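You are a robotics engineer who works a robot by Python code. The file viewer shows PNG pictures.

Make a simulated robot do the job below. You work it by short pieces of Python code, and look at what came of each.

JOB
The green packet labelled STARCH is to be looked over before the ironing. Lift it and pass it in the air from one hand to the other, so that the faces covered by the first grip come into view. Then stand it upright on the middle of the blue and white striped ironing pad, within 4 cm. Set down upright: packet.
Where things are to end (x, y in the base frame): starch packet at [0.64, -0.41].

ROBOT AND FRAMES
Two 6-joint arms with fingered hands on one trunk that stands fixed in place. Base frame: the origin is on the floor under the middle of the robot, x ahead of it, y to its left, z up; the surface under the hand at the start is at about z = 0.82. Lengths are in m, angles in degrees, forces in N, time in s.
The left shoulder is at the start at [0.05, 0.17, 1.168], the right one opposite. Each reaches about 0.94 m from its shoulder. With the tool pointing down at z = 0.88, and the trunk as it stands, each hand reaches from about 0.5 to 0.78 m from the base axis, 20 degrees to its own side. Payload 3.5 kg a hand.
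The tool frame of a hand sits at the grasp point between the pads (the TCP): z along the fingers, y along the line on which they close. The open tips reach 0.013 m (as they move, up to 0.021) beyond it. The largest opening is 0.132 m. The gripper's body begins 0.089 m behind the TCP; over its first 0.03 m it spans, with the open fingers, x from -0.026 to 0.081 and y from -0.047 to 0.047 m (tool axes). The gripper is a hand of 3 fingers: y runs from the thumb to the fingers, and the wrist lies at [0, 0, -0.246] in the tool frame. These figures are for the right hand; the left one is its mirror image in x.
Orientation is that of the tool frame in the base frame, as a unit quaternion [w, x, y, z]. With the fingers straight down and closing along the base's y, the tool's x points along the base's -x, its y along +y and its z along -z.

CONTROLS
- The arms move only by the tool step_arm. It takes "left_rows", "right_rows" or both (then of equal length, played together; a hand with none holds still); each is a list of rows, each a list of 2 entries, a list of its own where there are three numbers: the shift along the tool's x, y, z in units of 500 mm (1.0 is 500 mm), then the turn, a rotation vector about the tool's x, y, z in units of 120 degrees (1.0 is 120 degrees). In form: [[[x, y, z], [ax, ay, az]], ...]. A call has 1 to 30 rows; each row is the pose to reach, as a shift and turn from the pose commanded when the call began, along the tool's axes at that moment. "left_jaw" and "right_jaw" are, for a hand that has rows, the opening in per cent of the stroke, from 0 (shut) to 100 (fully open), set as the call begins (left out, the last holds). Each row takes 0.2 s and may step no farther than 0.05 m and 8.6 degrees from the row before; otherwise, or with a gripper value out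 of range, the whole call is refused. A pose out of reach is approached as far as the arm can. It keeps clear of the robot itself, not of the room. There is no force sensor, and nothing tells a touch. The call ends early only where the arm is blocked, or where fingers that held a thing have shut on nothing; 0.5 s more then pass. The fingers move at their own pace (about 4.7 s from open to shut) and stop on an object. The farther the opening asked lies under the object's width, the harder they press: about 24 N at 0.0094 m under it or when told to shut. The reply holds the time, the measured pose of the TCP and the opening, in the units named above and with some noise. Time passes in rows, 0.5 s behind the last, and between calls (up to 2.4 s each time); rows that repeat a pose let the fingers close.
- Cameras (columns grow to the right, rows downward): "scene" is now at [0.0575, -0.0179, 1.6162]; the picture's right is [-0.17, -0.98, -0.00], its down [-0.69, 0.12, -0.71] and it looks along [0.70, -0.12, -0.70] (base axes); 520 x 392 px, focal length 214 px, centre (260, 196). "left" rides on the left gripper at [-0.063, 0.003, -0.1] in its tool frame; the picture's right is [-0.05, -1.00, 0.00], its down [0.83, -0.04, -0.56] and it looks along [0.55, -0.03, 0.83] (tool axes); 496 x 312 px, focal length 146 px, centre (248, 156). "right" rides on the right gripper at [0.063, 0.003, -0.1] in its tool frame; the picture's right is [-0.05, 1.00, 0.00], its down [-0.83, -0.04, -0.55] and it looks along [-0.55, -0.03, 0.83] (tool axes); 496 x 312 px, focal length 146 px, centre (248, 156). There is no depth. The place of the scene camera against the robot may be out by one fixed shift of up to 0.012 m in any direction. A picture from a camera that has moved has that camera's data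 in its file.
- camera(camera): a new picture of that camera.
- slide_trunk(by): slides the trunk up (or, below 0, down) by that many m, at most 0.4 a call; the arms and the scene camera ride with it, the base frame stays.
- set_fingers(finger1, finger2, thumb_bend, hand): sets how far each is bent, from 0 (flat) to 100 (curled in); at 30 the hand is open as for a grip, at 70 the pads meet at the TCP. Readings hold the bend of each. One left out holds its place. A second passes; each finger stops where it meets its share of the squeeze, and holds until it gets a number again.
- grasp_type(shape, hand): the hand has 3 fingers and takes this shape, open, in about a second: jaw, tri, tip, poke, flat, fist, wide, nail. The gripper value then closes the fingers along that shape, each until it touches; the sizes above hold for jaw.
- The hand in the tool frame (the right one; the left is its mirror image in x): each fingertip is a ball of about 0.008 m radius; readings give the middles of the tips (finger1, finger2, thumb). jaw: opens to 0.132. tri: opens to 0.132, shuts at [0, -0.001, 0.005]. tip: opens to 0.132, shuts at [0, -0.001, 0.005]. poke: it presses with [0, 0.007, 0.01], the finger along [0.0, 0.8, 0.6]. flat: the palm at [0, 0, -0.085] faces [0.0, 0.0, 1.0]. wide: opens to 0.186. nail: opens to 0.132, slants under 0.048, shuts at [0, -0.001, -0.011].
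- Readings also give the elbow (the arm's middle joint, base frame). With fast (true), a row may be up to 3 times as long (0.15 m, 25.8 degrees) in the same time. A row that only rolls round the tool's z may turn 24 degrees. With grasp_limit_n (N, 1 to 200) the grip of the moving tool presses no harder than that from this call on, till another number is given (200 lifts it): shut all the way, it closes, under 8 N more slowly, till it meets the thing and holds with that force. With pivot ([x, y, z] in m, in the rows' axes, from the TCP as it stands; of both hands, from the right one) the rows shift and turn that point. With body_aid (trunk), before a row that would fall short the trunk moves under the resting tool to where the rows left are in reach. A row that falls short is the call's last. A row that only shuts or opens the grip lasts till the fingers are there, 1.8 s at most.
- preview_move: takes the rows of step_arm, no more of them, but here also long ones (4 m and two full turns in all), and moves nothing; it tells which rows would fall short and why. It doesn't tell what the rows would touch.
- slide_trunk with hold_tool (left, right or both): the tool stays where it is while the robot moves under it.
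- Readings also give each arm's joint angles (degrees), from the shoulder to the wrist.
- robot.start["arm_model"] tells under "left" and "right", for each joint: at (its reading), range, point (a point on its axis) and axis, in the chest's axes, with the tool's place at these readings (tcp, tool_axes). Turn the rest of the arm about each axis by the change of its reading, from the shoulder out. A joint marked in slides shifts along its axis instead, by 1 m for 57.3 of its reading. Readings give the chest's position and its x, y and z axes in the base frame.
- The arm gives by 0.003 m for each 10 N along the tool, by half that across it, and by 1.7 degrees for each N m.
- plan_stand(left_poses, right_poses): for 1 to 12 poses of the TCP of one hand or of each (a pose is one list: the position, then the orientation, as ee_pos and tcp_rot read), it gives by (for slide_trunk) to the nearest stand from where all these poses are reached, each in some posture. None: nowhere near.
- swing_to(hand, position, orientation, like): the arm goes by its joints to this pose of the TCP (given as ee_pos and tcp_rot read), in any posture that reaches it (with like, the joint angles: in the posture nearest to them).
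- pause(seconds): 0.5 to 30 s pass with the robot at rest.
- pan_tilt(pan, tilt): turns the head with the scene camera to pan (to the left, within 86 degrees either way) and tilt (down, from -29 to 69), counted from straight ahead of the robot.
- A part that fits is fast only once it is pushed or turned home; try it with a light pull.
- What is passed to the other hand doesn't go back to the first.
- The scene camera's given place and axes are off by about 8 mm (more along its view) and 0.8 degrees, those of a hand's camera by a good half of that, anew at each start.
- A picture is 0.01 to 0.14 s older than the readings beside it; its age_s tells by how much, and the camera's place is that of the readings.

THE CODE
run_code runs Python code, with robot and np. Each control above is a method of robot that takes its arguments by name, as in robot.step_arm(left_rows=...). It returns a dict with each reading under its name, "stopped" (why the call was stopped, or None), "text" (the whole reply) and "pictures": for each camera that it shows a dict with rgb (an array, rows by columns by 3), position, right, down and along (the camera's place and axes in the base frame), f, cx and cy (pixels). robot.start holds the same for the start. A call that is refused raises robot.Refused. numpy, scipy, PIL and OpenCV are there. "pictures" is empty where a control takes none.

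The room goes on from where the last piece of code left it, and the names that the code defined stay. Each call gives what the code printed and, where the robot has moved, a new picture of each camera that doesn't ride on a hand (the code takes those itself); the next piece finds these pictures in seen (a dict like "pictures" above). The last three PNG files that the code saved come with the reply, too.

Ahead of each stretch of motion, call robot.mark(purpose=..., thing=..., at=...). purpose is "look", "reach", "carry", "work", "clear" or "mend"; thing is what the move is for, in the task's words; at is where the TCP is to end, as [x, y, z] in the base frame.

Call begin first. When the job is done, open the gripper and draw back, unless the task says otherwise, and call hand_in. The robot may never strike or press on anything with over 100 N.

Request:
begin()

```text
The code runs in /workdir/runs/start0.
time_s: 0.0
left_ee_pos: [0.5193, -0.016, 1.1396]
left_tcp_rot: [0.0, 0.0, 1.0, 0.001]
left_grip_width: 0.1319
left_shape: jaw
left_bend: [30.0, 30.0, 30.0]
left_fingertips: [[-0.0124, 0.0742, 0.0045], [0.0124, 0.074, 0.0049], [0.0003, -0.0751, 0.0039]]
left_joint angles: [-21.6, 113.6, 0.0, 7.4, 0.0, -113.6, 111.6]
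left_elbow: [0.43, 0.0179, 1.3503]
right_ee_pos: [0.4224, -0.4306, 1.104]
right_tcp_rot: [0.0, 0.0, 1.0, 0.0]
right_grip_width: 0.1318
right_shape: jaw
right_bend: [30.0, 30.0, 30.0]
right_fingertips: [[0.0122, 0.0742, 0.0051], [-0.0122, 0.0731, 0.0057], [0.0006, -0.0747, 0.0043]]
right_joint angles: [34.9, 111.9, 0.0, 4.0, 0.0, -111.9, -124.9]
right_elbow: [0.3466, -0.3748, 1.313]
trunk travel left (down, up): [-0.653, 0.057]
chest position: [0.0008, -0.0008, 1.1667]
chest axes: [[1.0, 0.0, -0.0007], [0.0, 1.0, 0.0006], [0.0007, -0.0006, 1.0]]
head pan, tilt: [-10.0, 44.5]
at 0 s; pictures: scene
```

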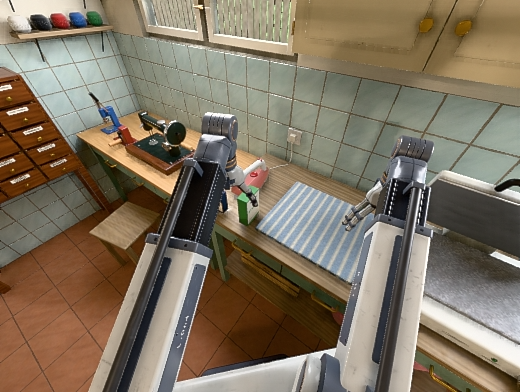

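```python
from PIL import Image
import json
print(robot.start.keys())
print(robot.start['arm_model'])
print([m for m in dir(robot) if not m.startswith('_')])
def save(p,name,s=3):
    im=Image.fromarray(np.asarray(p['rgb']).astype('uint8'))
    im=im.resize((im.width*s,im.height*s),Image.LANCZOS); im.save(name)
P={}
for c in ['scene','left','right']:
    r=robot.camera(camera=c)
    P[c]=r['pictures'][c]
    print(c,{k:v for k,v in P[c].items() if k!='rgb'})
    save(P[c],c+'0.png')
```

```text
dict_keys(['stopped', 'text', 'time_s', 'left_ee_pos', 'left_tcp_rot', 'left_grip_width', 'left_shape', 'left_bend', 'left_fingertips', 'left_joint angles', 'left_elbow', 'right_ee_pos', 'right_tcp_rot', 'right_grip_width', 'right_shape', 'right_bend', 'right_fingertips', 'right_joint angles', 'right_elbow', 'trunk travel left (down, up)', 'chest position', 'chest axes', 'head pan, tilt', 'pictures', 'arm_model'])
{'left': {'at': [-21.6, 113.64, 0.0, 7.39, -0.04, -113.61, 111.58], 'range': [[-107.0, 107.0], [38.0, 138.0], [0.0, 0.0], [0.0, 16.0], [-164.0, 164.0], [-115.0, 115.0], [-172.0, 172.0]], 'point': [[0.0492, 0.1706, -0.1293], [0.0491, 0.1706, 0.0007], [0.3046, 0.0696, 0.1212], [0.4315, 0.0193, 0.1811], [0.4315, 0.0193, 0.1811], [0.5166, -0.0144, 0.2213], [0.5167, -0.0144, 0.1563]], 'axis': [[-0.0007, 0.0006, 1.0], [-0.3681, -0.9298, 0.0002], [0.0, 0.0, 0.0], [0.8515, -0.337, 0.4018], [-0.8515, 0.337, -0.4018], [-0.3678, -0.9299, -0.0004], [-0.0015, 0.0001, 1.0]], 'slides': [False, False, False, True, False, False, False], 'tcp': [0.517, -0.0144, -0.025], 'tool_axes': [[-1.0, -0.0001, -0.0015], [-0.0001, 1.0, -0.0001], [0.0015, -0.0001, -1.0]]}, 'right': {'at': [34.86, 111.91, 0.0, 3.97, 0.0, -111.91, -124.86], 'range': [[-107.0, 107.0], [38.0, 138.0], [0.0, 0.0], [0.0, 16.0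], [-164.0, 164.0], [-115.0, 115.0], [-172.0, 172.0]], 'point': [[0.0492, -0.1694, -0.1291], [0.0491, -0.1694, 0.0009], [0.2774, -0.3284, 0.1131], [0.3454, -0.3757, 0.1465], [0.3454, -0.3757, 0.1465], [0.4215, -0.4287, 0.1839], [0.4215, -0.4287, 0.1189]], 'axis': [[0.0007, -0.0006, -1.0], [-0.5716, -0.8206, 0.0], [0.0, 0.0, 0.0], [0.761, -0.5301, 0.374], [0.761, -0.5301, 0.374], [-0.5716, -0.8206, 0.0001], [0.0007, -0.0006, -1.0]], 'slides': [False, False, False, True, False, False, False], 'tcp': [0.4216, -0.4288, -0.0625], 'tool_axes': [[-1.0, 0.0, -0.0007], [0.0, 1.0, -0.0006], [0.0007, -0.0006, -1.0]]}}
['Refused', 'start']
scene {'position': array([ 0.0575, -0.0179,  1.6162]), 'right': array([-1.739e-01, -9.848e-01, -4.000e-04]), 'down': array([-0.6907,  0.1222, -0.7128]), 'along': array([ 0.702 , -0.1236, -0.7014]), 'f': 214.2, 'cx': 260.0, 'cy': 196.0, 'age_s': 0.094}
left {'position': array([ 0.5809, -0.0125,  1.2422]), 'right': array([ 0.0531, -0.9985, -0.002 ]), 'down': array([-0.8312, -0.0452,  0.5541]), 'along': array([-0.5534, -0.0277, -0.8324]), 'f': 146.4, 'cx': 248.0, 'cy': 156.0, 'age_s': 0.089}
right {'position': array([ 0.3594, -0.4266,  1.2021]), 'right': array([0.0519, 0.9987, 0.002 ]), 'down': array([ 0.8311, -0.0443,  0.5543]), 'along': array([ 0.5536, -0.0271, -0.8324]), 'f': 146.4, 'cx': 248.0, 'cy': 156.0, 'age_s': 0.113}
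at 0 s; pictures: scene0.png, left0.png, right0.png
```

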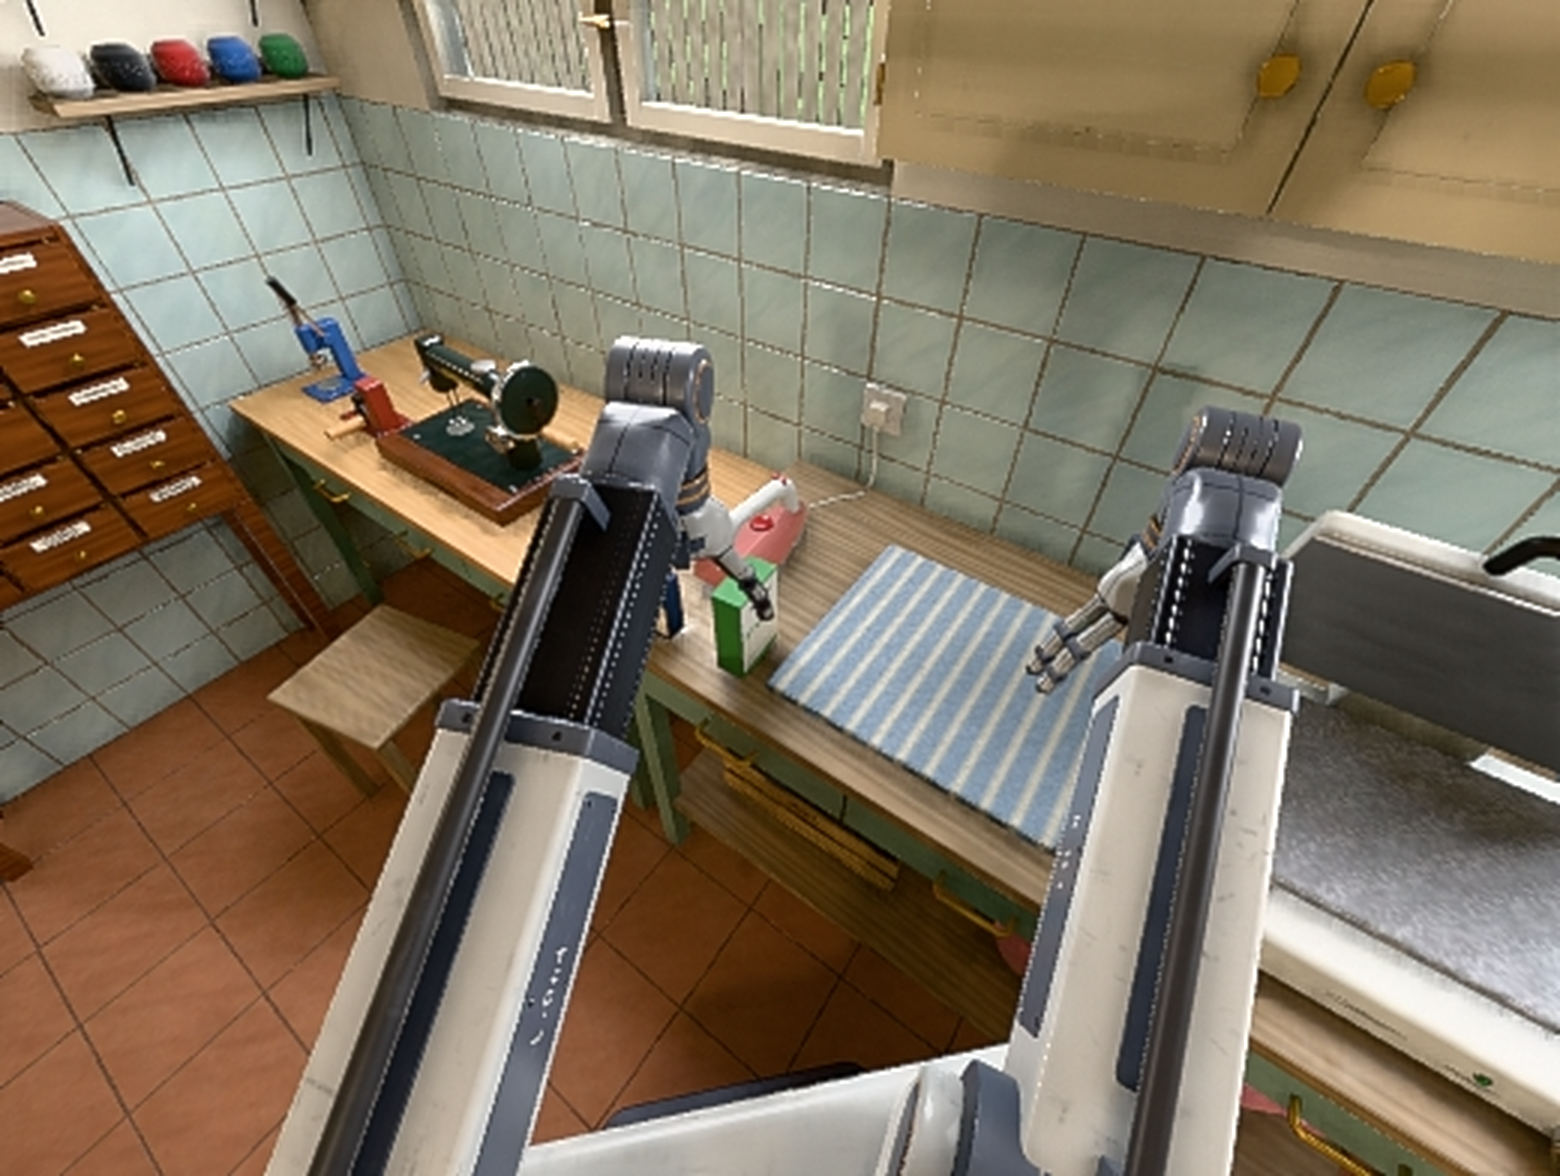

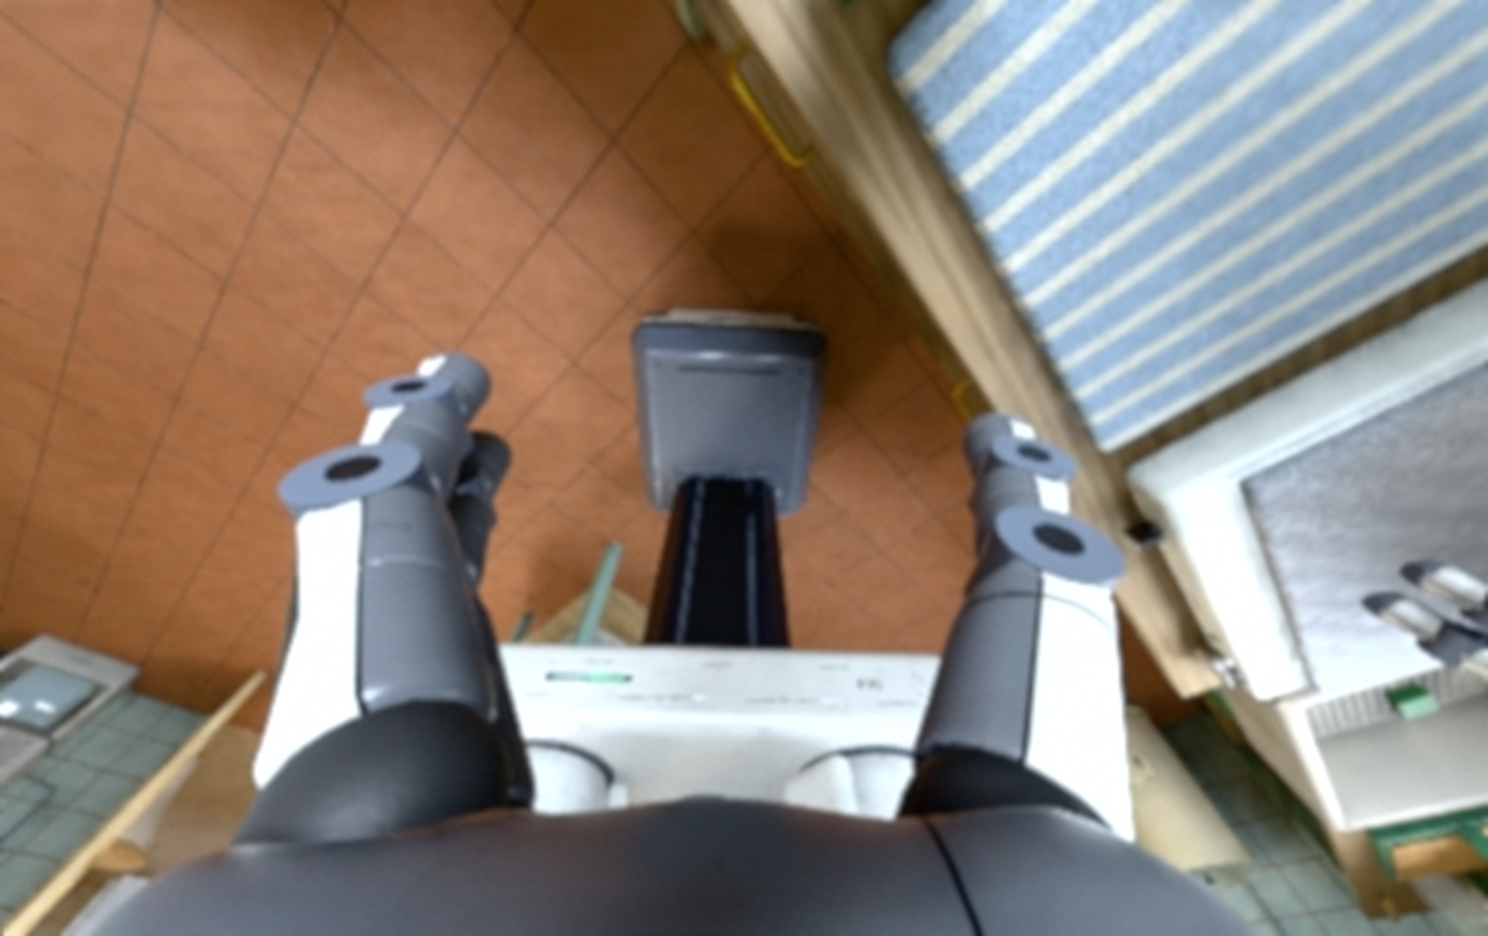

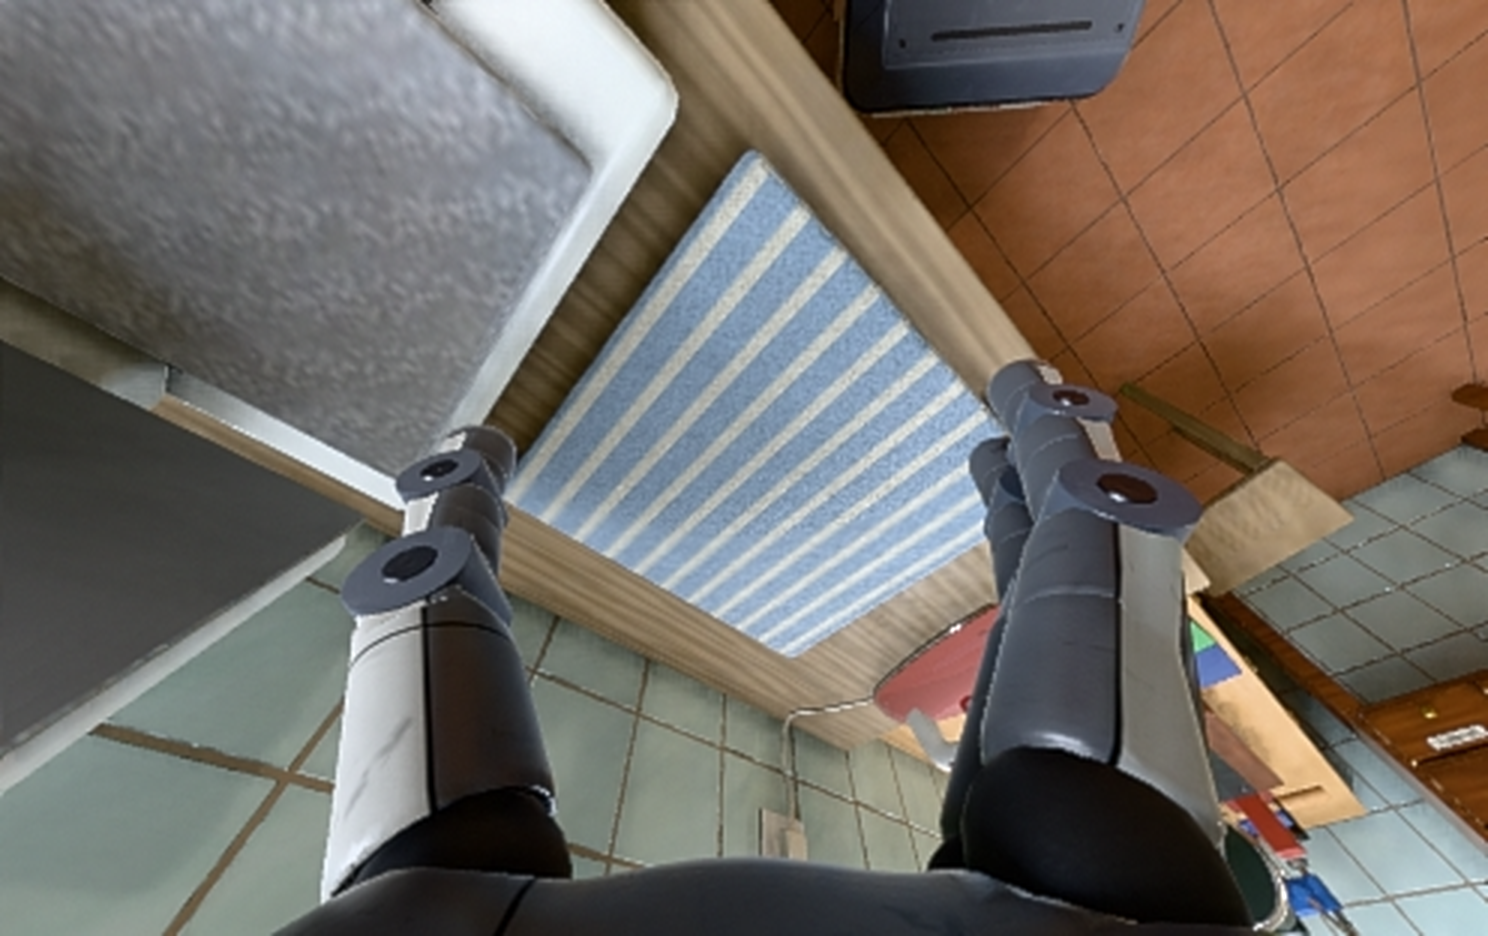

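```python
def avg(c,n=6):
    ps=[robot.camera(camera=c)['pictures'][c] for i in range(n)]
    p=dict(ps[-1]); p['rgb']=np.mean([np.asarray(q['rgb'],float) for q in ps],0)
    return p
def crop(p,name,x0,y0,x1,y1,s=12,meth=Image.BICUBIC):
    im=Image.fromarray(np.clip(np.asarray(p['rgb']),0,255).astype('uint8')).crop((x0,y0,x1,y1))
    im=im.resize((im.width*s,im.height*s),meth); im.save(name); return im
S0=avg('scene')
print(robot.camera(camera='scene')['time_s'])
crop(S0,'c1.png',205,150,295,240,12)
def ray(p,u,v):
    d=np.array(p['along'])+np.array(p['right'])*(u-p['cx'])/p['f']+np.array(p['down'])*(v-p['cy'])/p['f']
    return np.array(p['position']),d/np.linalg.norm(d)
def onz(p,u,v,z):
    o,d=ray(p,u,v); return o+d*(z-o[2])/d[2]
def proj(p,X):
    d=np.asarray(X)-np.array(p['position'])
    z=d@np.array(p['along'])
    return np.stack([p['cx']+p['f']*(d@np.array(p['right']))/z,p['cy']+p['f']*(d@np.array(p['down']))/z],-1)
for uv in [(768/3,685/3),(891/3,546/3),(1050/3,848/3)]:
    print('scene',uv,onz(S0,*uv,0.82))
for uv in [(890/3,55/3),(1105/3,452/3)]:
    print('left',uv,onz(P['left'],*uv,0.82))
for uv in [(752/3,150/3),(503/3,497/3),(793/3,657/3)]:
    print('right',uv,onz(P['right'],*uv,0.82))
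```

```text
Traceback (most recent call last):
  File "code2", line 10, in <module>
    print(robot.camera(camera='scene')['time_s'])
          ~~~~~~~~~~~~~~~~~~~~~~~~~~~~^^^^^^^^^^
KeyError: 'time_s'
at 0 s; pictures: none, as the robot has not moved
```

```python
crop(S0,'c1.png',205,150,295,240,12)
def ray(p,u,v):
    d=np.array(p['along'])+np.array(p['right'])*(u-p['cx'])/p['f']+np.array(p['down'])*(v-p['cy'])/p['f']
    return np.array(p['position']),d/np.linalg.norm(d)
def onz(p,u,v,z):
    o,d=ray(p,u,v); return o+d*(z-o[2])/d[2]
def proj(p,X):
    d=np.asarray(X)-np.array(p['position'])
    z=d@np.array(p['along'])
    return np.stack([p['cx']+p['f']*(d@np.array(p['right']))/z,p['cy']+p['f']*(d@np.array(p['down']))/z],-1)
np.set_printoptions(precision=4,suppress=True)
for uv in [(768/3,685/3),(891/3,546/3),(1050/3,848/3)]:
    print('scene',uv,onz(S0,*uv,0.82))
for uv in [(890/3,55/3),(1105/3,452/3)]:
    print('left',uv,onz(P['left'],*uv,0.82))
for uv in [(752/3,150/3),(503/3,497/3),(793/3,657/3)]:
    print('right',uv,onz(P['right'],*uv,0.82))
L0=avg('left');R0=avg('right')
crop(L0,'c2.png',220,0,340,80,10)
crop(R0,'c3.png',280,150,460,300,7)
```

```text
scene (256.0, 228.33333333333334) [ 0.649  -0.1033  0.82  ]
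scene (297.0, 182.0) [ 0.9294 -0.3847  0.82  ]
scene (350.0, 282.6666666666667) [ 0.3386 -0.4103  0.82  ]
left (296.6666666666667, 18.333333333333332) [ 0.6576 -0.1114  0.82  ]
left (368.3333333333333, 150.66666666666666) [ 0.3439 -0.431   0.82  ]
right (250.66666666666666, 50.0) [ 0.3448 -0.4194  0.82  ]
right (167.66666666666666, 165.66666666666666) [ 0.6375 -0.7038  0.82  ]
right (264.3333333333333, 219.0) [ 0.9496 -0.3846  0.82  ]
at 0 s; pictures: c1.png, c2.png, c3.png
```

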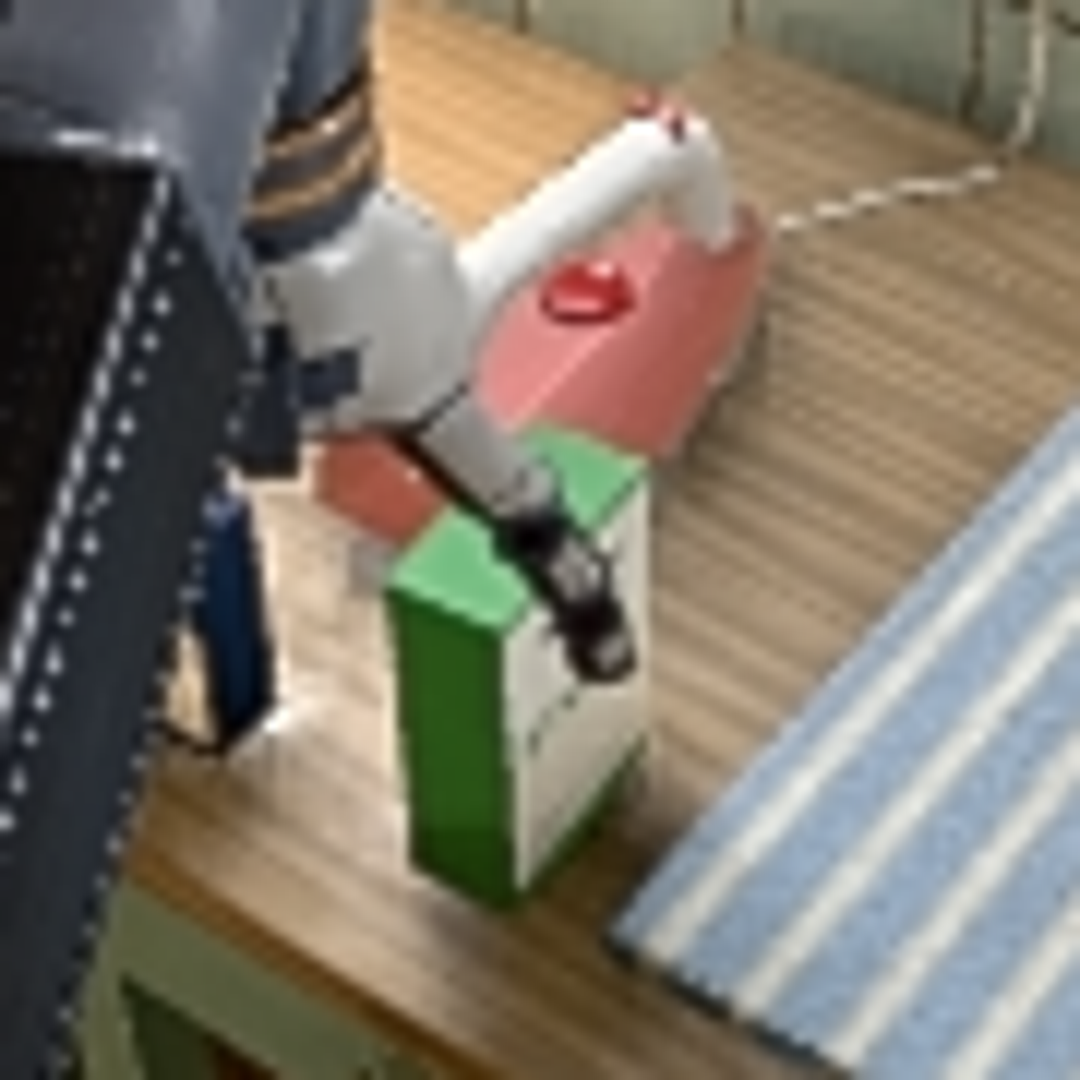

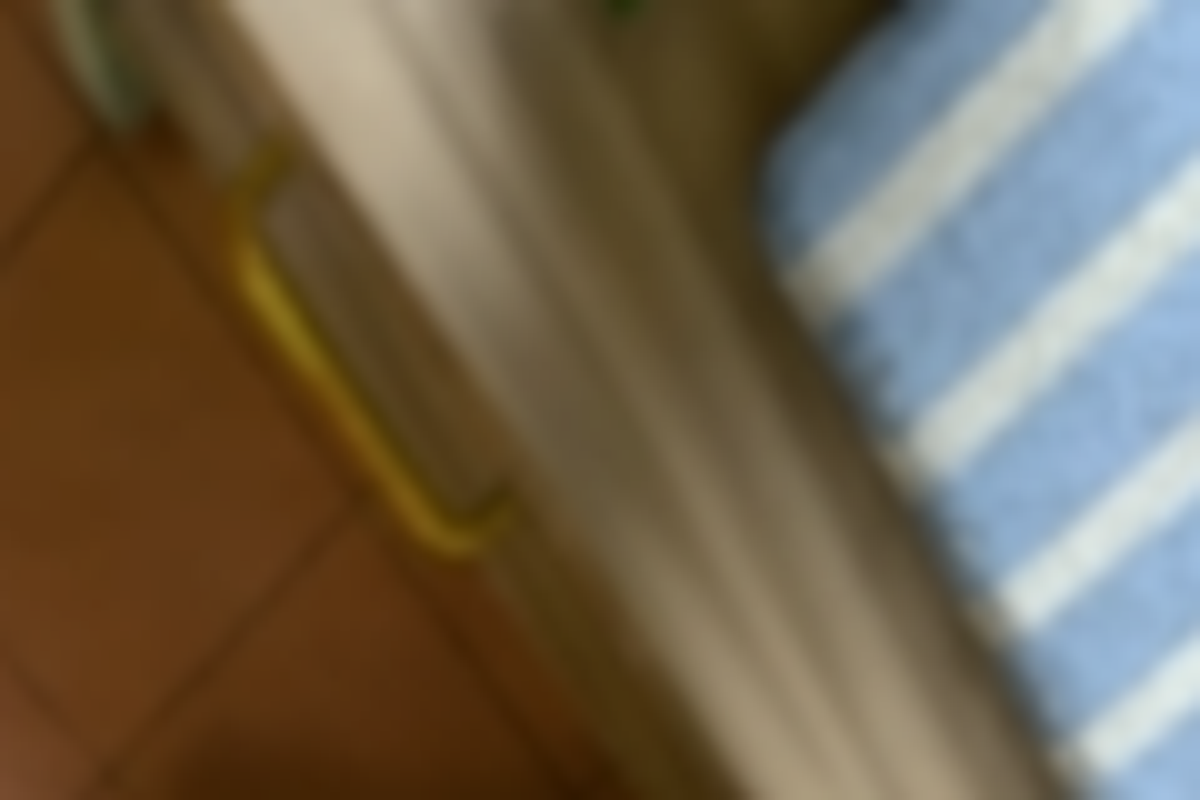

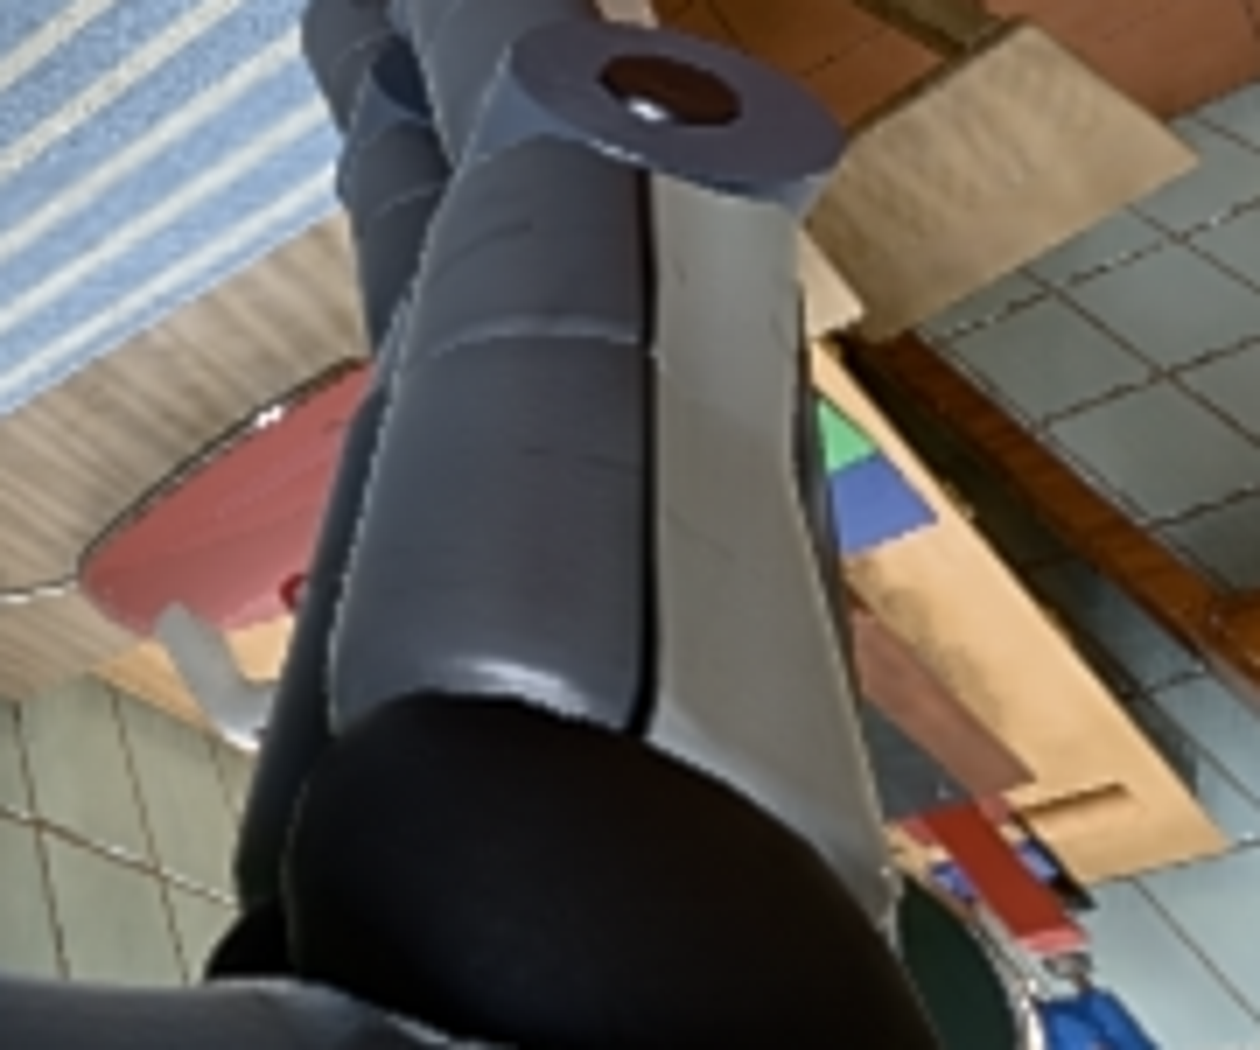

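```python
from scipy.optimize import least_squares
from scipy.spatial.transform import Rotation as Rot, Slerp
def boxpts(cx,cy,yaw,W,T,H,z0):
    a=np.array([np.cos(yaw),np.sin(yaw),0]);b=np.array([-np.sin(yaw),np.cos(yaw),0])
    return {(i,j,k):np.array([cx,cy,z0])+a*i*W/2+b*j*T/2+np.array([0,0,H*k]) for i in(-1,1) for j in(-1,1) for k in(0,1)}
obs={(-1,1,1):(386,587),(-1,-1,1):(500,632),(1,-1,1):(648,462),(1,1,1):(540,422),(-1,1,0):(413,868),(-1,-1,0):(515,912),(1,-1,0):(645,755)}
for z0 in(0.81,0.82):
    def res(x):
        B=boxpts(*x,z0)
        return np.concatenate([proj(S0,B[k])-(np.array(v)/12+[205,150]) for k,v in obs.items()])
    s=least_squares(res,[0.75,-0.05,-0.7,0.1,0.05,0.15])
    print(z0,s.x,np.degrees(s.x[2]),s.fun)
    B=boxpts(*s.x,z0)
    print(B[(-1,-1,0)],proj(L0,B[(-1,-1,0)]),onz(L0,220+62.3,1.8,z0), proj(R0,B[(-1,1,1)]), (280+878/7,150+452/7))
print('blue base',onz(S0,205+222/12,150+752/12,.82),onz(S0,205+275/12,150+712/12,.82),onz(S0,205+165/12,150+730/12,.82))
print('iron',[onz(S0,205+u/12,150+v/12,.83) for u,v in [(320,505),(395,545),(680,450),(770,290)]])
print('edge',[onz(S0,205+u/12,150+v/12,.82) for u,v in [(135,845),(530,1075)]])
print('wall',[onz(S0,u/3,v/3,.82) for u,v in [(800,462),(1100,572)]])
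# fingertips check
def qR(q): return Rot.from_quat([q[1],q[2],q[3],q[0]]).as_matrix()
st=robot.start
for h in('left','right'):
    for t in st[h+'_fingertips']:
        X=np.array(st[h+'_ee_pos'])+qR(st[h+'_tcp_rot'])@t
        print(h,X,proj(S0,X))
print(205+607/12,150+655/12)
crop(S0,'c1.png',325,160,400,240,12)
```

```text
0.81 [ 0.7274 -0.084  -0.7119  0.0998  0.0472  0.1606] -40.7912961805912 [ 0.0036 -0.3058 -0.204   0.0583 -0.1886  0.2706 -0.1149 -0.0034  0.2829
 -0.0214  0.0771  0.3712  0.1999 -0.3815]
[ 0.6742 -0.0693  0.81  ] [277.5469   7.378 ] [ 0.683  -0.0778  0.81  ] [408.7537 211.4626] (405.42857142857144, 214.57142857142856)
0.82 [ 0.7191 -0.0832 -0.7119  0.0986  0.0466  0.1586] -40.791296254125875 [ 0.0036 -0.3058 -0.204   0.0583 -0.1886  0.2706 -0.1149 -0.0034  0.2829
 -0.0214  0.0771  0.3712  0.1999 -0.3815]
[ 0.6665 -0.0686  0.82  ] [277.4352  11.066 ] [ 0.6806 -0.0763  0.82  ] [413.6034 212.2577] (405.42857142857144, 214.57142857142856)
blue base [0.7707 0.0386 0.82  ] [0.7889 0.0157 0.82  ] [0.7869 0.0611 0.82  ]
iron [array([ 0.9   , -0.0128,  0.83  ]), array([ 0.8689, -0.0431,  0.83  ]), array([ 0.9079, -0.1769,  0.83  ]), array([ 1.014 , -0.2407,  0.83  ])]
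edge [array([0.7278, 0.0752, 0.82  ]), array([ 0.5939, -0.0639,  0.82  ])]
wall [array([ 1.237 , -0.2705,  0.82  ]), array([ 0.794 , -0.7363,  0.82  ])]
left [0.5317 0.0582 1.1352] [209.0374 203.9716]
left [0.5069 0.058  1.1348] [209.1837 209.9701]
left [ 0.519  -0.0911  1.1355] [257.4484 200.7642]
right [ 0.4102 -0.3564  1.0989] [349.3974 223.5051]
right [ 0.4346 -0.3575  1.0983] [346.0272 217.4845]
right [ 0.4218 -0.5053  1.0997] [391.6446 213.9946]
255.58333333333334 204.58333333333334
at 0 s; pictures: c1.png
```

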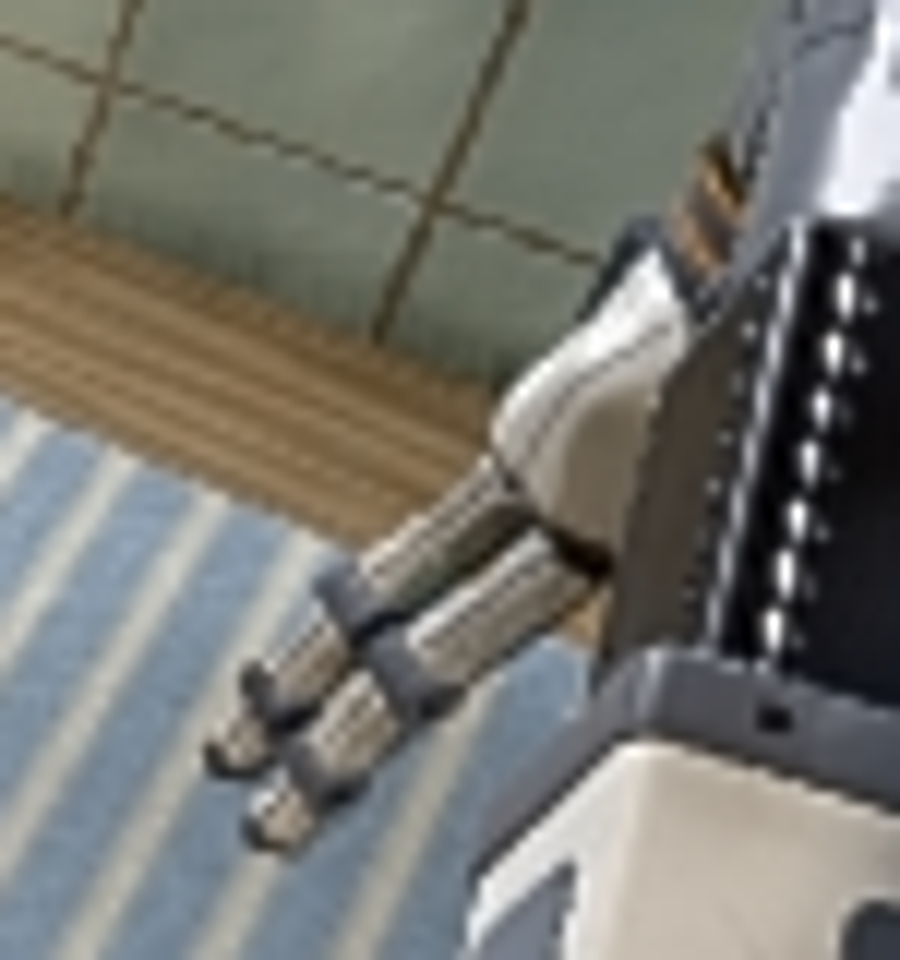

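```python
def tool_T(r,h):
    return np.array(r[h+'_ee_pos']),qR(r[h+'_tcp_rot'])
pR,RR=tool_T(st,'right')
def ontoolx(p,u,v,x,pp,RRm):
    o,d=ray(p,u,v); o=RRm.T@(o-pp); d=RRm.T@d
    return o+d*(x-o[0])/d[0]
for nm,uv,x in [('f mid',(1127,488),.024),('f dist',(1070,398),.023),('f tip',(1020,385),.012),('t mid',(410,560),.012),('t dist',(438,468),.011),('t tip',(485,452),0),('f base',(1090,850),.024),('t base',(460,890),.012)]:
    print(nm,ontoolx(R0,uv[0]/3,uv[1]/3,x,pR,RR))
for h,p in(('left',L0),('right',R0)):
    for t in st[h+'_fingertips']:
        X=np.array(st[h+'_ee_pos'])+qR(st[h+'_tcp_rot'])@t
        print(h,proj(p,X)*3)
crop(R0,'c1.png',140,30,380,240,5)
crop(S0,'c2.png',240,170,380,300,8)
crop(L0,'c3.png',260,0,496,180,5)
```

```text
f mid [ 0.024   0.0556 -0.0488]
f dist [ 0.023   0.0668 -0.0181]
f tip [0.012  0.0764 0.0131]
t mid [ 0.012  -0.055  -0.0449]
t dist [ 0.011  -0.0686 -0.0143]
t tip [ 0.     -0.0746  0.0111]
f base [ 0.024   0.0253 -0.0878]
t base [ 0.012  -0.0237 -0.0865]
left [463.4788 385.1407]
left [490.3905 464.0241]
left [1008.4872  453.6489]
right [1028.141   397.1252]
right [997.1065 474.6187]
right [471.7806 462.9087]
at 0 s; pictures: c1.png, c2.png, c3.png
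```

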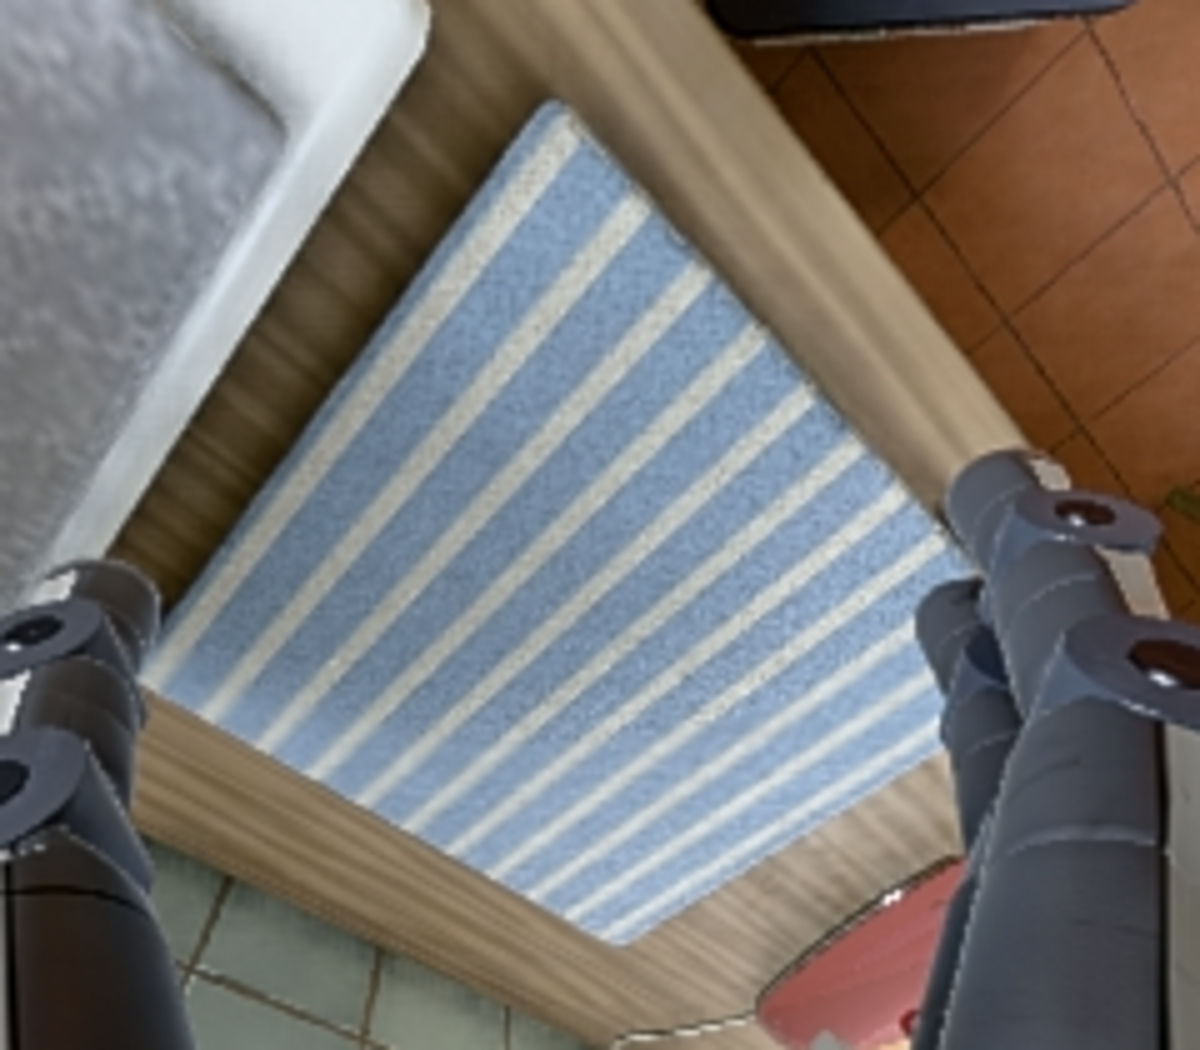

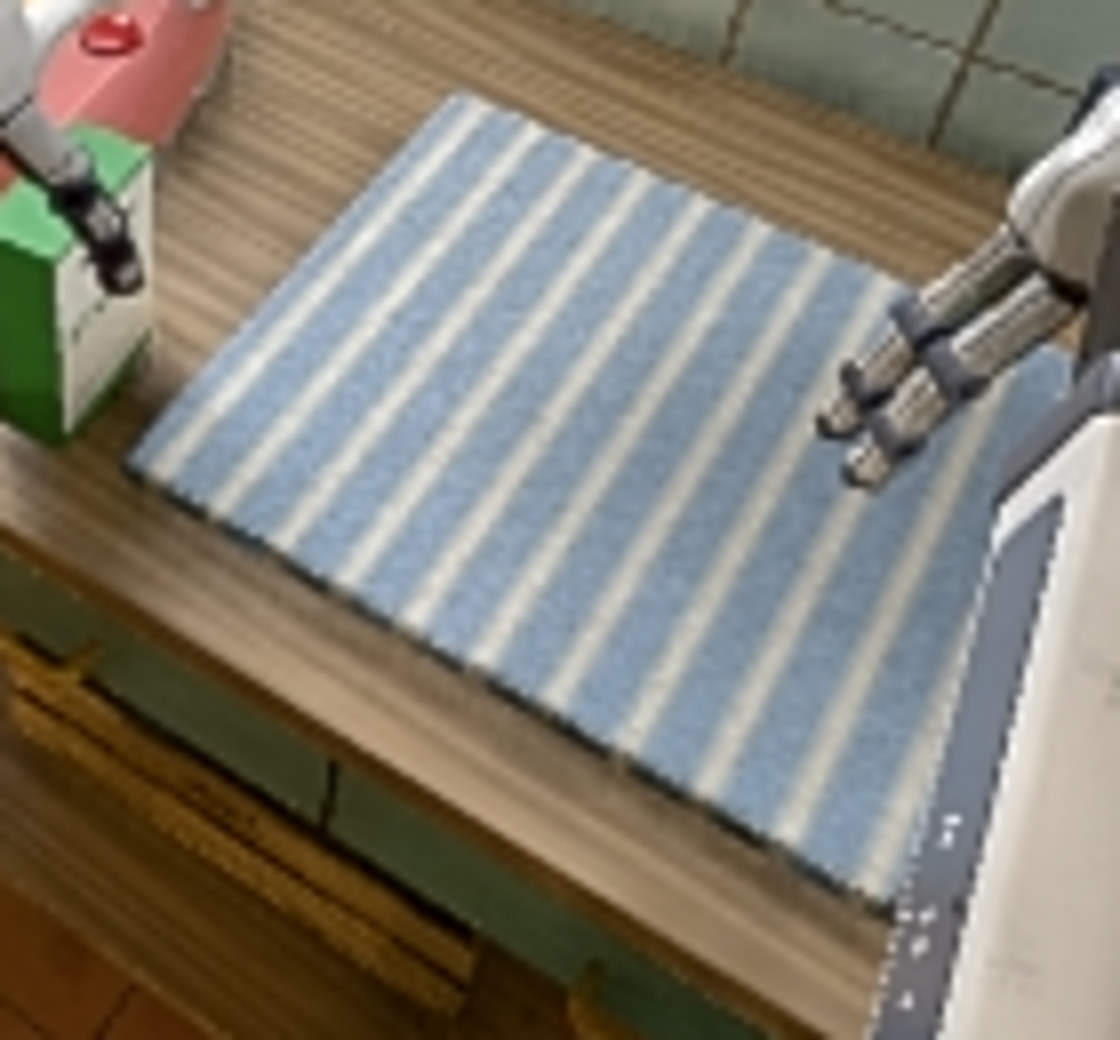

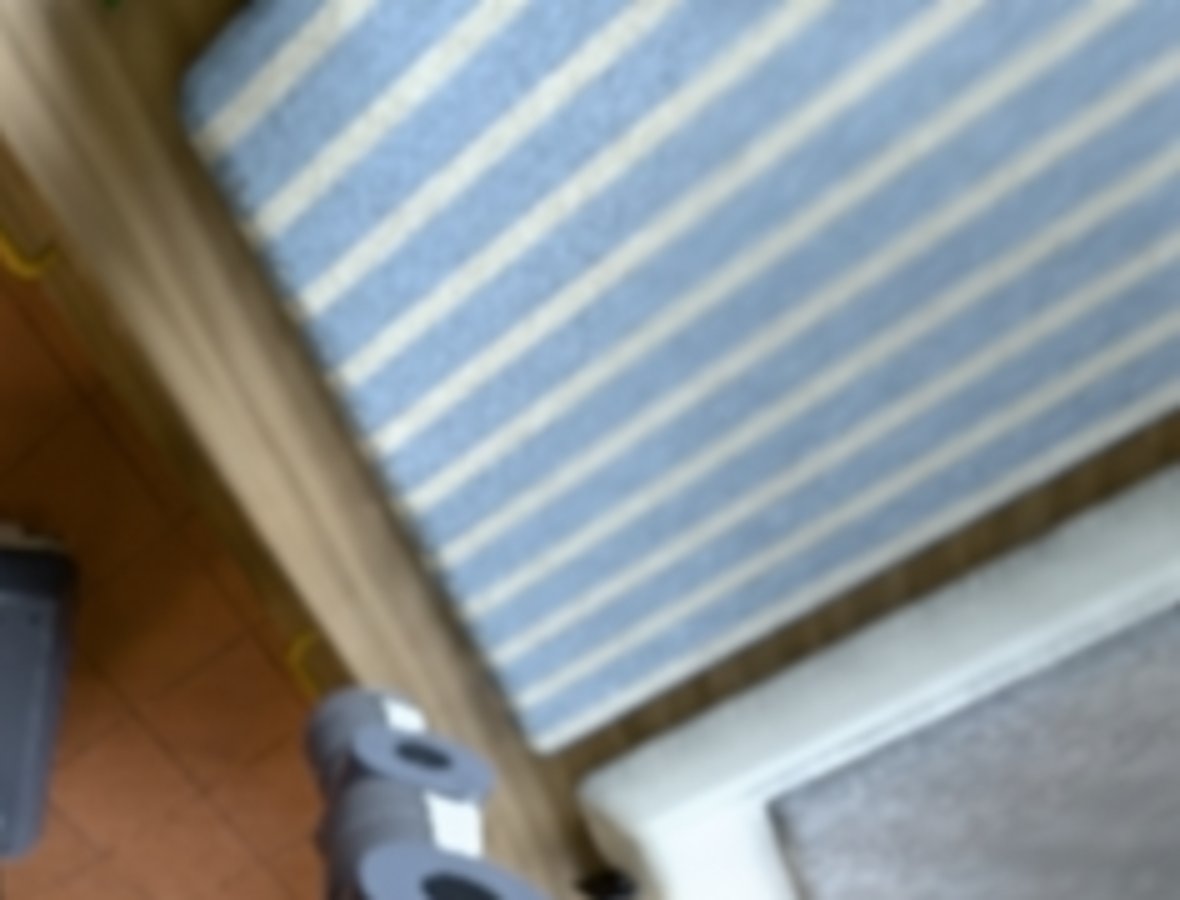

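```python
def adj(p,x):
    q=dict(p); M=np.array([p['right'],p['down'],p['along']]).T
    M2=M@Rot.from_rotvec(x[3:6]).as_matrix()
    q['position']=np.array(p['position'])+M@x[:3]; q['right'],q['down'],q['along']=M2.T
    return q
tips={h:[np.array(st[h+'_ee_pos'])+qR(st[h+'_tcp_rot'])@t for t in st[h+'_fingertips']] for h in('left','right')}
cS=lambda u,v:np.array([240+u/8,170+v/8]); cR=lambda u,v:np.array([140+u/5,30+v/5]); cL=lambda u,v:np.array([260+u/5,v/5])
nearS=[(160,476),(220,510),(282,545),(345,582),(412,621),(480,662),(552,704),(627,748),(706,792),(788,840),(875,890)]
nearL=[(203,150),(255,232),(302,308),(343,378),(378,448),(410,505),(442,562),(470,613),(497,660),(520,703),(542,745)]
nearR={10:(568,124),9:(640,200),8:(703,268),7:(760,330),6:(812,388),5:(860,440),4:(903,488),3:(942,532)}
farR={10:(152,683),9:(208,717),8:(265,748),7:(317,776),6:(365,803),5:(410,829),4:(452,852),3:(493,875),2:(532,897),1:(568,917),0:(604,936)}
farS={0:(484,103),1:(537,126),2:(591,149),3:(647,172),4:(705,197),5:(764,222),6:(825,250),7:(888,278)}
def bres0(x):
    s_,l_,r_=adj(S0,x[:6]),adj(L0,x[6:12]),adj(R0,x[12:18])
    px,py,pz,pyaw,sp,ln=x[18:24]
    a=np.array([np.cos(pyaw),np.sin(pyaw),0]);b=np.array([-a[1],a[0],0])
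    N=lambda i:np.array([px,py,pz])-b*sp*(i-5)-a*ln/2
    F=lambda i:N(i)+a*ln
    r=[x[:3]/.008,x[3:6]/.01,x[6:9]/.003,x[9:12]/.006,x[12:15]/.003,x[15:18]/.006]
    for i,u in enumerate(nearS): r.append((proj(s_,N(i))-cS(*u))/.7)
    for i,u in enumerate(nearL): r.append((proj(l_,N(i))-cL(*u))/.9)
    for i,u in nearR.items(): r.append((proj(r_,N(i))-cR(*u))/.9)
    for i,u in farR.items(): r.append((proj(r_,F(i))-cR(*u))/.7)
    for i,u in farS.items(): r.append((proj(s_,F(i))-cS(*u))/.7)
    for X,u in[(tips['right'][0],(348.2,228.2)),(tips['right'][1],(344.8,222.3)),(tips['left'][2],(255.4,204.4))]: r.append((proj(s_,X)-u)/.7)
    B=boxpts(*x[24:31])
    for k,v in obs.items(): r.append((proj(s_,B[k])-(np.array(v)/12+[205,150]))/.4)
    r.append((proj(r_,B[(-1,1,1)])-(405.4,214.6))/1)
    r.append((proj(l_,B[(-1,-1,0)])-(282.3,2.3))/1)
    r.append([(x[30]-.82)/.005])
    return np.concatenate(r)
x0=np.r_[np.zeros(18),.64,-.41,.83,-.77,.04,.4,.73,-.09,-.71,.1,.047,.16,.82]
s=least_squares(bres0,x0); X0=s.x
print(X0[:18].reshape(3,6),'\npad',X0[18:24],'\nbox',X0[24:],np.sqrt(np.mean(s.fun**2)))
print(np.sqrt(np.diag(np.linalg.inv(s.jac.T@s.jac)))[18:])
AM=st['arm_model']; CH=np.array(st['chest position'])
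def fk(h,q):
    m=AM[h]; p=np.array(m['tcp']); Rm=np.array(m['tool_axes']).T
    for i in range(6,-1,-1):
        d=np.radians(q[i]-m['at'][i]); ax=np.array(m['axis'][i]); pt=np.array(m['point'][i])
        if m['slides'][i]: p=p+ax*d
        else:
            Q=Rot.from_rotvec(ax*d).as_matrix(); p=pt+Q@(p-pt); Rm=Q@Rm
    return p+CH,Rm
def ik(h,p,Rm,q0=None):
    q0=np.array(AM[h]['at'] if q0 is None else q0,float); idx=[0,1,3,4,5,6]
    def f(z):
        q=q0.copy(); q[idx]=z; pp,RR=fk(h,q)
        return np.r_[(pp-p)*5,Rot.from_matrix(RR.T@Rm).as_rotvec()]
    s=least_squares(f,q0[idx]); q=q0.copy(); q[idx]=s.x; return q
def ori(az,pitch):
    # fingers along azimuth az, pitched down; tool y horizontal to the left
    az,pitch=np.radians([az,pitch])
    z=np.array([np.cos(az)*np.cos(pitch),np.sin(az)*np.cos(pitch),-np.sin(pitch)]); y=np.array([-np.sin(az),np.cos(az),0])
    return np.array([np.cross(y,z),y,z]).T
np.set_printoptions(precision=1)
for th in(50,60):
    print('grasp',th,ik('left',np.array([.735,-.09,.95]),ori(-41,th)))
    for c in[(.68,-.25),(.70,-.22),(.66,-.28)]:
        for psi in(-50,-60,-70):
            ql=ik('left',np.array([*c,1.06]),ori(psi,th))
            Rr=ori(psi+90,28); pr=np.array([*c,1.02])-Rr[:,2]*.012
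            print(c,psi,ql,ik('right',pr,Rr),ik('right',pr-Rr[:,2]*.07,Rr)[[3,6]])
for az in(30,15,0,-15):
    Rr=ori(az,28); pr=np.array([.64,-.41,.92])-Rr[:,2]*.012
    print(az,ik('right',pr,Rr),ik('right',pr-Rr[:,2]*.08,Rr),(pr-Rr[:,2]*.246)*100)
np.set_printoptions(precision=4)
```

```text
[[ 0.0081 -0.008   0.0068  0.0032 -0.0039 -0.011 ]
 [ 0.0008  0.001  -0.0023  0.002  -0.0027  0.0068]
 [-0.0011  0.0018 -0.0013 -0.0041 -0.0011 -0.0027]] 
pad [ 0.6386 -0.408   0.8356 -0.7759  0.0406  0.394 ] 
box [ 0.7356 -0.0907 -0.695   0.0992  0.0474  0.1589  0.817 ] 0.44469152360615183
[0.003  0.0024 0.0032 0.0042 0.0003 0.0033 0.0034 0.0021 0.0149 0.0019
 0.0015 0.0022 0.0037]
grasp 50 [-15.4  87.1   0.    9.6  20.6 -51.9  56.8]
(0.68, -0.25) -50 [-29.5  97.6   0.   11.   15.  -60.3  66.4] [  26.5   87.     0.     5.1   60.9  -67.9 -171.2] [   3.9 -171.2]
(0.68, -0.25) -60 [-27.2  97.4   0.   11.7  22.8 -64.2  53.3] [  24.2   86.8    0.     3.1   58.4  -57.2 -164.4] [   1.2 -164.4]
(0.68, -0.25) -70 [-25.2  97.2   0.   12.7  29.  -69.2  41.6] [  20.8   86.6    0.     1.5   53.4  -46.  -155.1] [  -1.1 -155.1]
(0.7, -0.22) -50 [-26.1  97.5   0.   11.2  17.3 -61.2  62.7] [  22.5   87.     0.     5.4   60.2  -64.4 -169. ] [   3.9 -169. ]
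(0.7, -0.22) -60 [-23.9  97.4   0.   12.   24.6 -65.4  50. ] [  19.9   86.8    0.     3.6   57.1  -53.6 -161.6] [   1.4 -161.6]
(0.7, -0.22) -70 [-22.   97.2   0.   13.1  30.4 -70.7  38.6] [  16.4   86.6    0.     2.    50.8  -42.5 -151.1] [  -0.8 -151.1]
(0.66, -0.28) -50 [-32.9  97.6   0.   10.9  12.7 -59.5  70.2] [  30.5   87.     0.     4.9   61.4  -71.4 -173.3] [   3.9 -173.3]
(0.66, -0.28) -60 [-30.5  97.5   0.   11.5  20.8 -63.   56.8] [  28.5   86.7    0.     2.9   59.5  -60.9 -167.1] [   1.2 -167.1]
(0.66, -0.28) -70 [-28.4  97.3   0.   12.5  27.4 -67.7  44.7] [  25.4   86.5    0.     1.1   55.5  -49.7 -158.8] [  -1.3 -158.8]
grasp 60 [-16.8  89.6   0.   11.4  13.3 -62.5  62.5]
(0.68, -0.25) -50 [-30.6  99.3   0.   13.1  10.1 -71.1  69.7] [  26.5   87.     0.     5.1   60.9  -67.9 -171.2] [   3.9 -171.2]
(0.68, -0.25) -60 [-28.9  99.2   0.   13.6  15.6 -73.6  57.8] [  24.2   86.8    0.     3.1   58.4  -57.2 -164.4] [   1.2 -164.4]
(0.68, -0.25) -70 [-27.4  99.    0.   14.3  20.3 -76.9  46.6] [  20.8   86.6    0.     1.5   53.4  -46.  -155.1] [  -1.1 -155.1]
(0.7, -0.22) -50 [-27.4  99.3   0.   13.3  11.7 -71.7  66.4] [  22.5   87.     0.     5.4   60.2  -64.4 -169. ] [   3.9 -169. ]
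(0.7, -0.22) -60 [-25.7  99.2   0.   13.8  17.  -74.4  54.7] [  19.9   86.8    0.     3.6   57.1  -53.6 -161.6] [   1.4 -161.6]
(0.7, -0.22) -70 [-24.3  99.    0.   14.6  21.5 -77.9  43.7] [  16.4   86.6    0.     2.    50.8  -42.5 -151.1] [  -0.8 -151.1]
(0.66, -0.28) -50 [-33.8  99.4   0.   13.    8.5 -70.6  73. ] [  30.5   87.     0.     4.9   61.4  -71.4 -173.3] [   3.9 -173.3]
(0.66, -0.28) -60 [-32.   99.2   0.   13.5  14.2 -72.8  61. ] [  28.5   86.7    0.     2.9   59.5  -60.9 -167.1] [   1.2 -167.1]
(0.66, -0.28) -70 [-30.5  99.1   0.   14.2  19.2 -75.9  49.6] [  25.4   86.5    0.     1.1   55.5  -49.7 -158.8] [  -1.3 -158.8]
30 [  42.    76.5    0.     7.1   64.9  -68.1 -184. ] [  49.6   80.1    0.     5.7   63.4  -76.3 -184. ] [ 44.3 -52.4 104.1]
15 [  39.    75.1    0.     4.1   65.8  -51.5 -177. ] [  46.5   78.5    0.     1.5   64.1  -59.6 -177. ] [ 42.  -46.9 104.1]
0 [  33.5   73.7    0.     1.8   63.3  -33.1 -166.3] [  39.5   76.7    0.    -1.9   61.8  -39.6 -166.3] [ 41.2 -41.  104.1]
-15 [  26.1   72.9    0.     0.6   41.1  -15.  -135.3] [  28.3   75.4    0.    -3.8   40.4  -18.3 -135.3] [ 42.  -35.1 104.1]
at 0 s; pictures: none, as the robot has not moved
```

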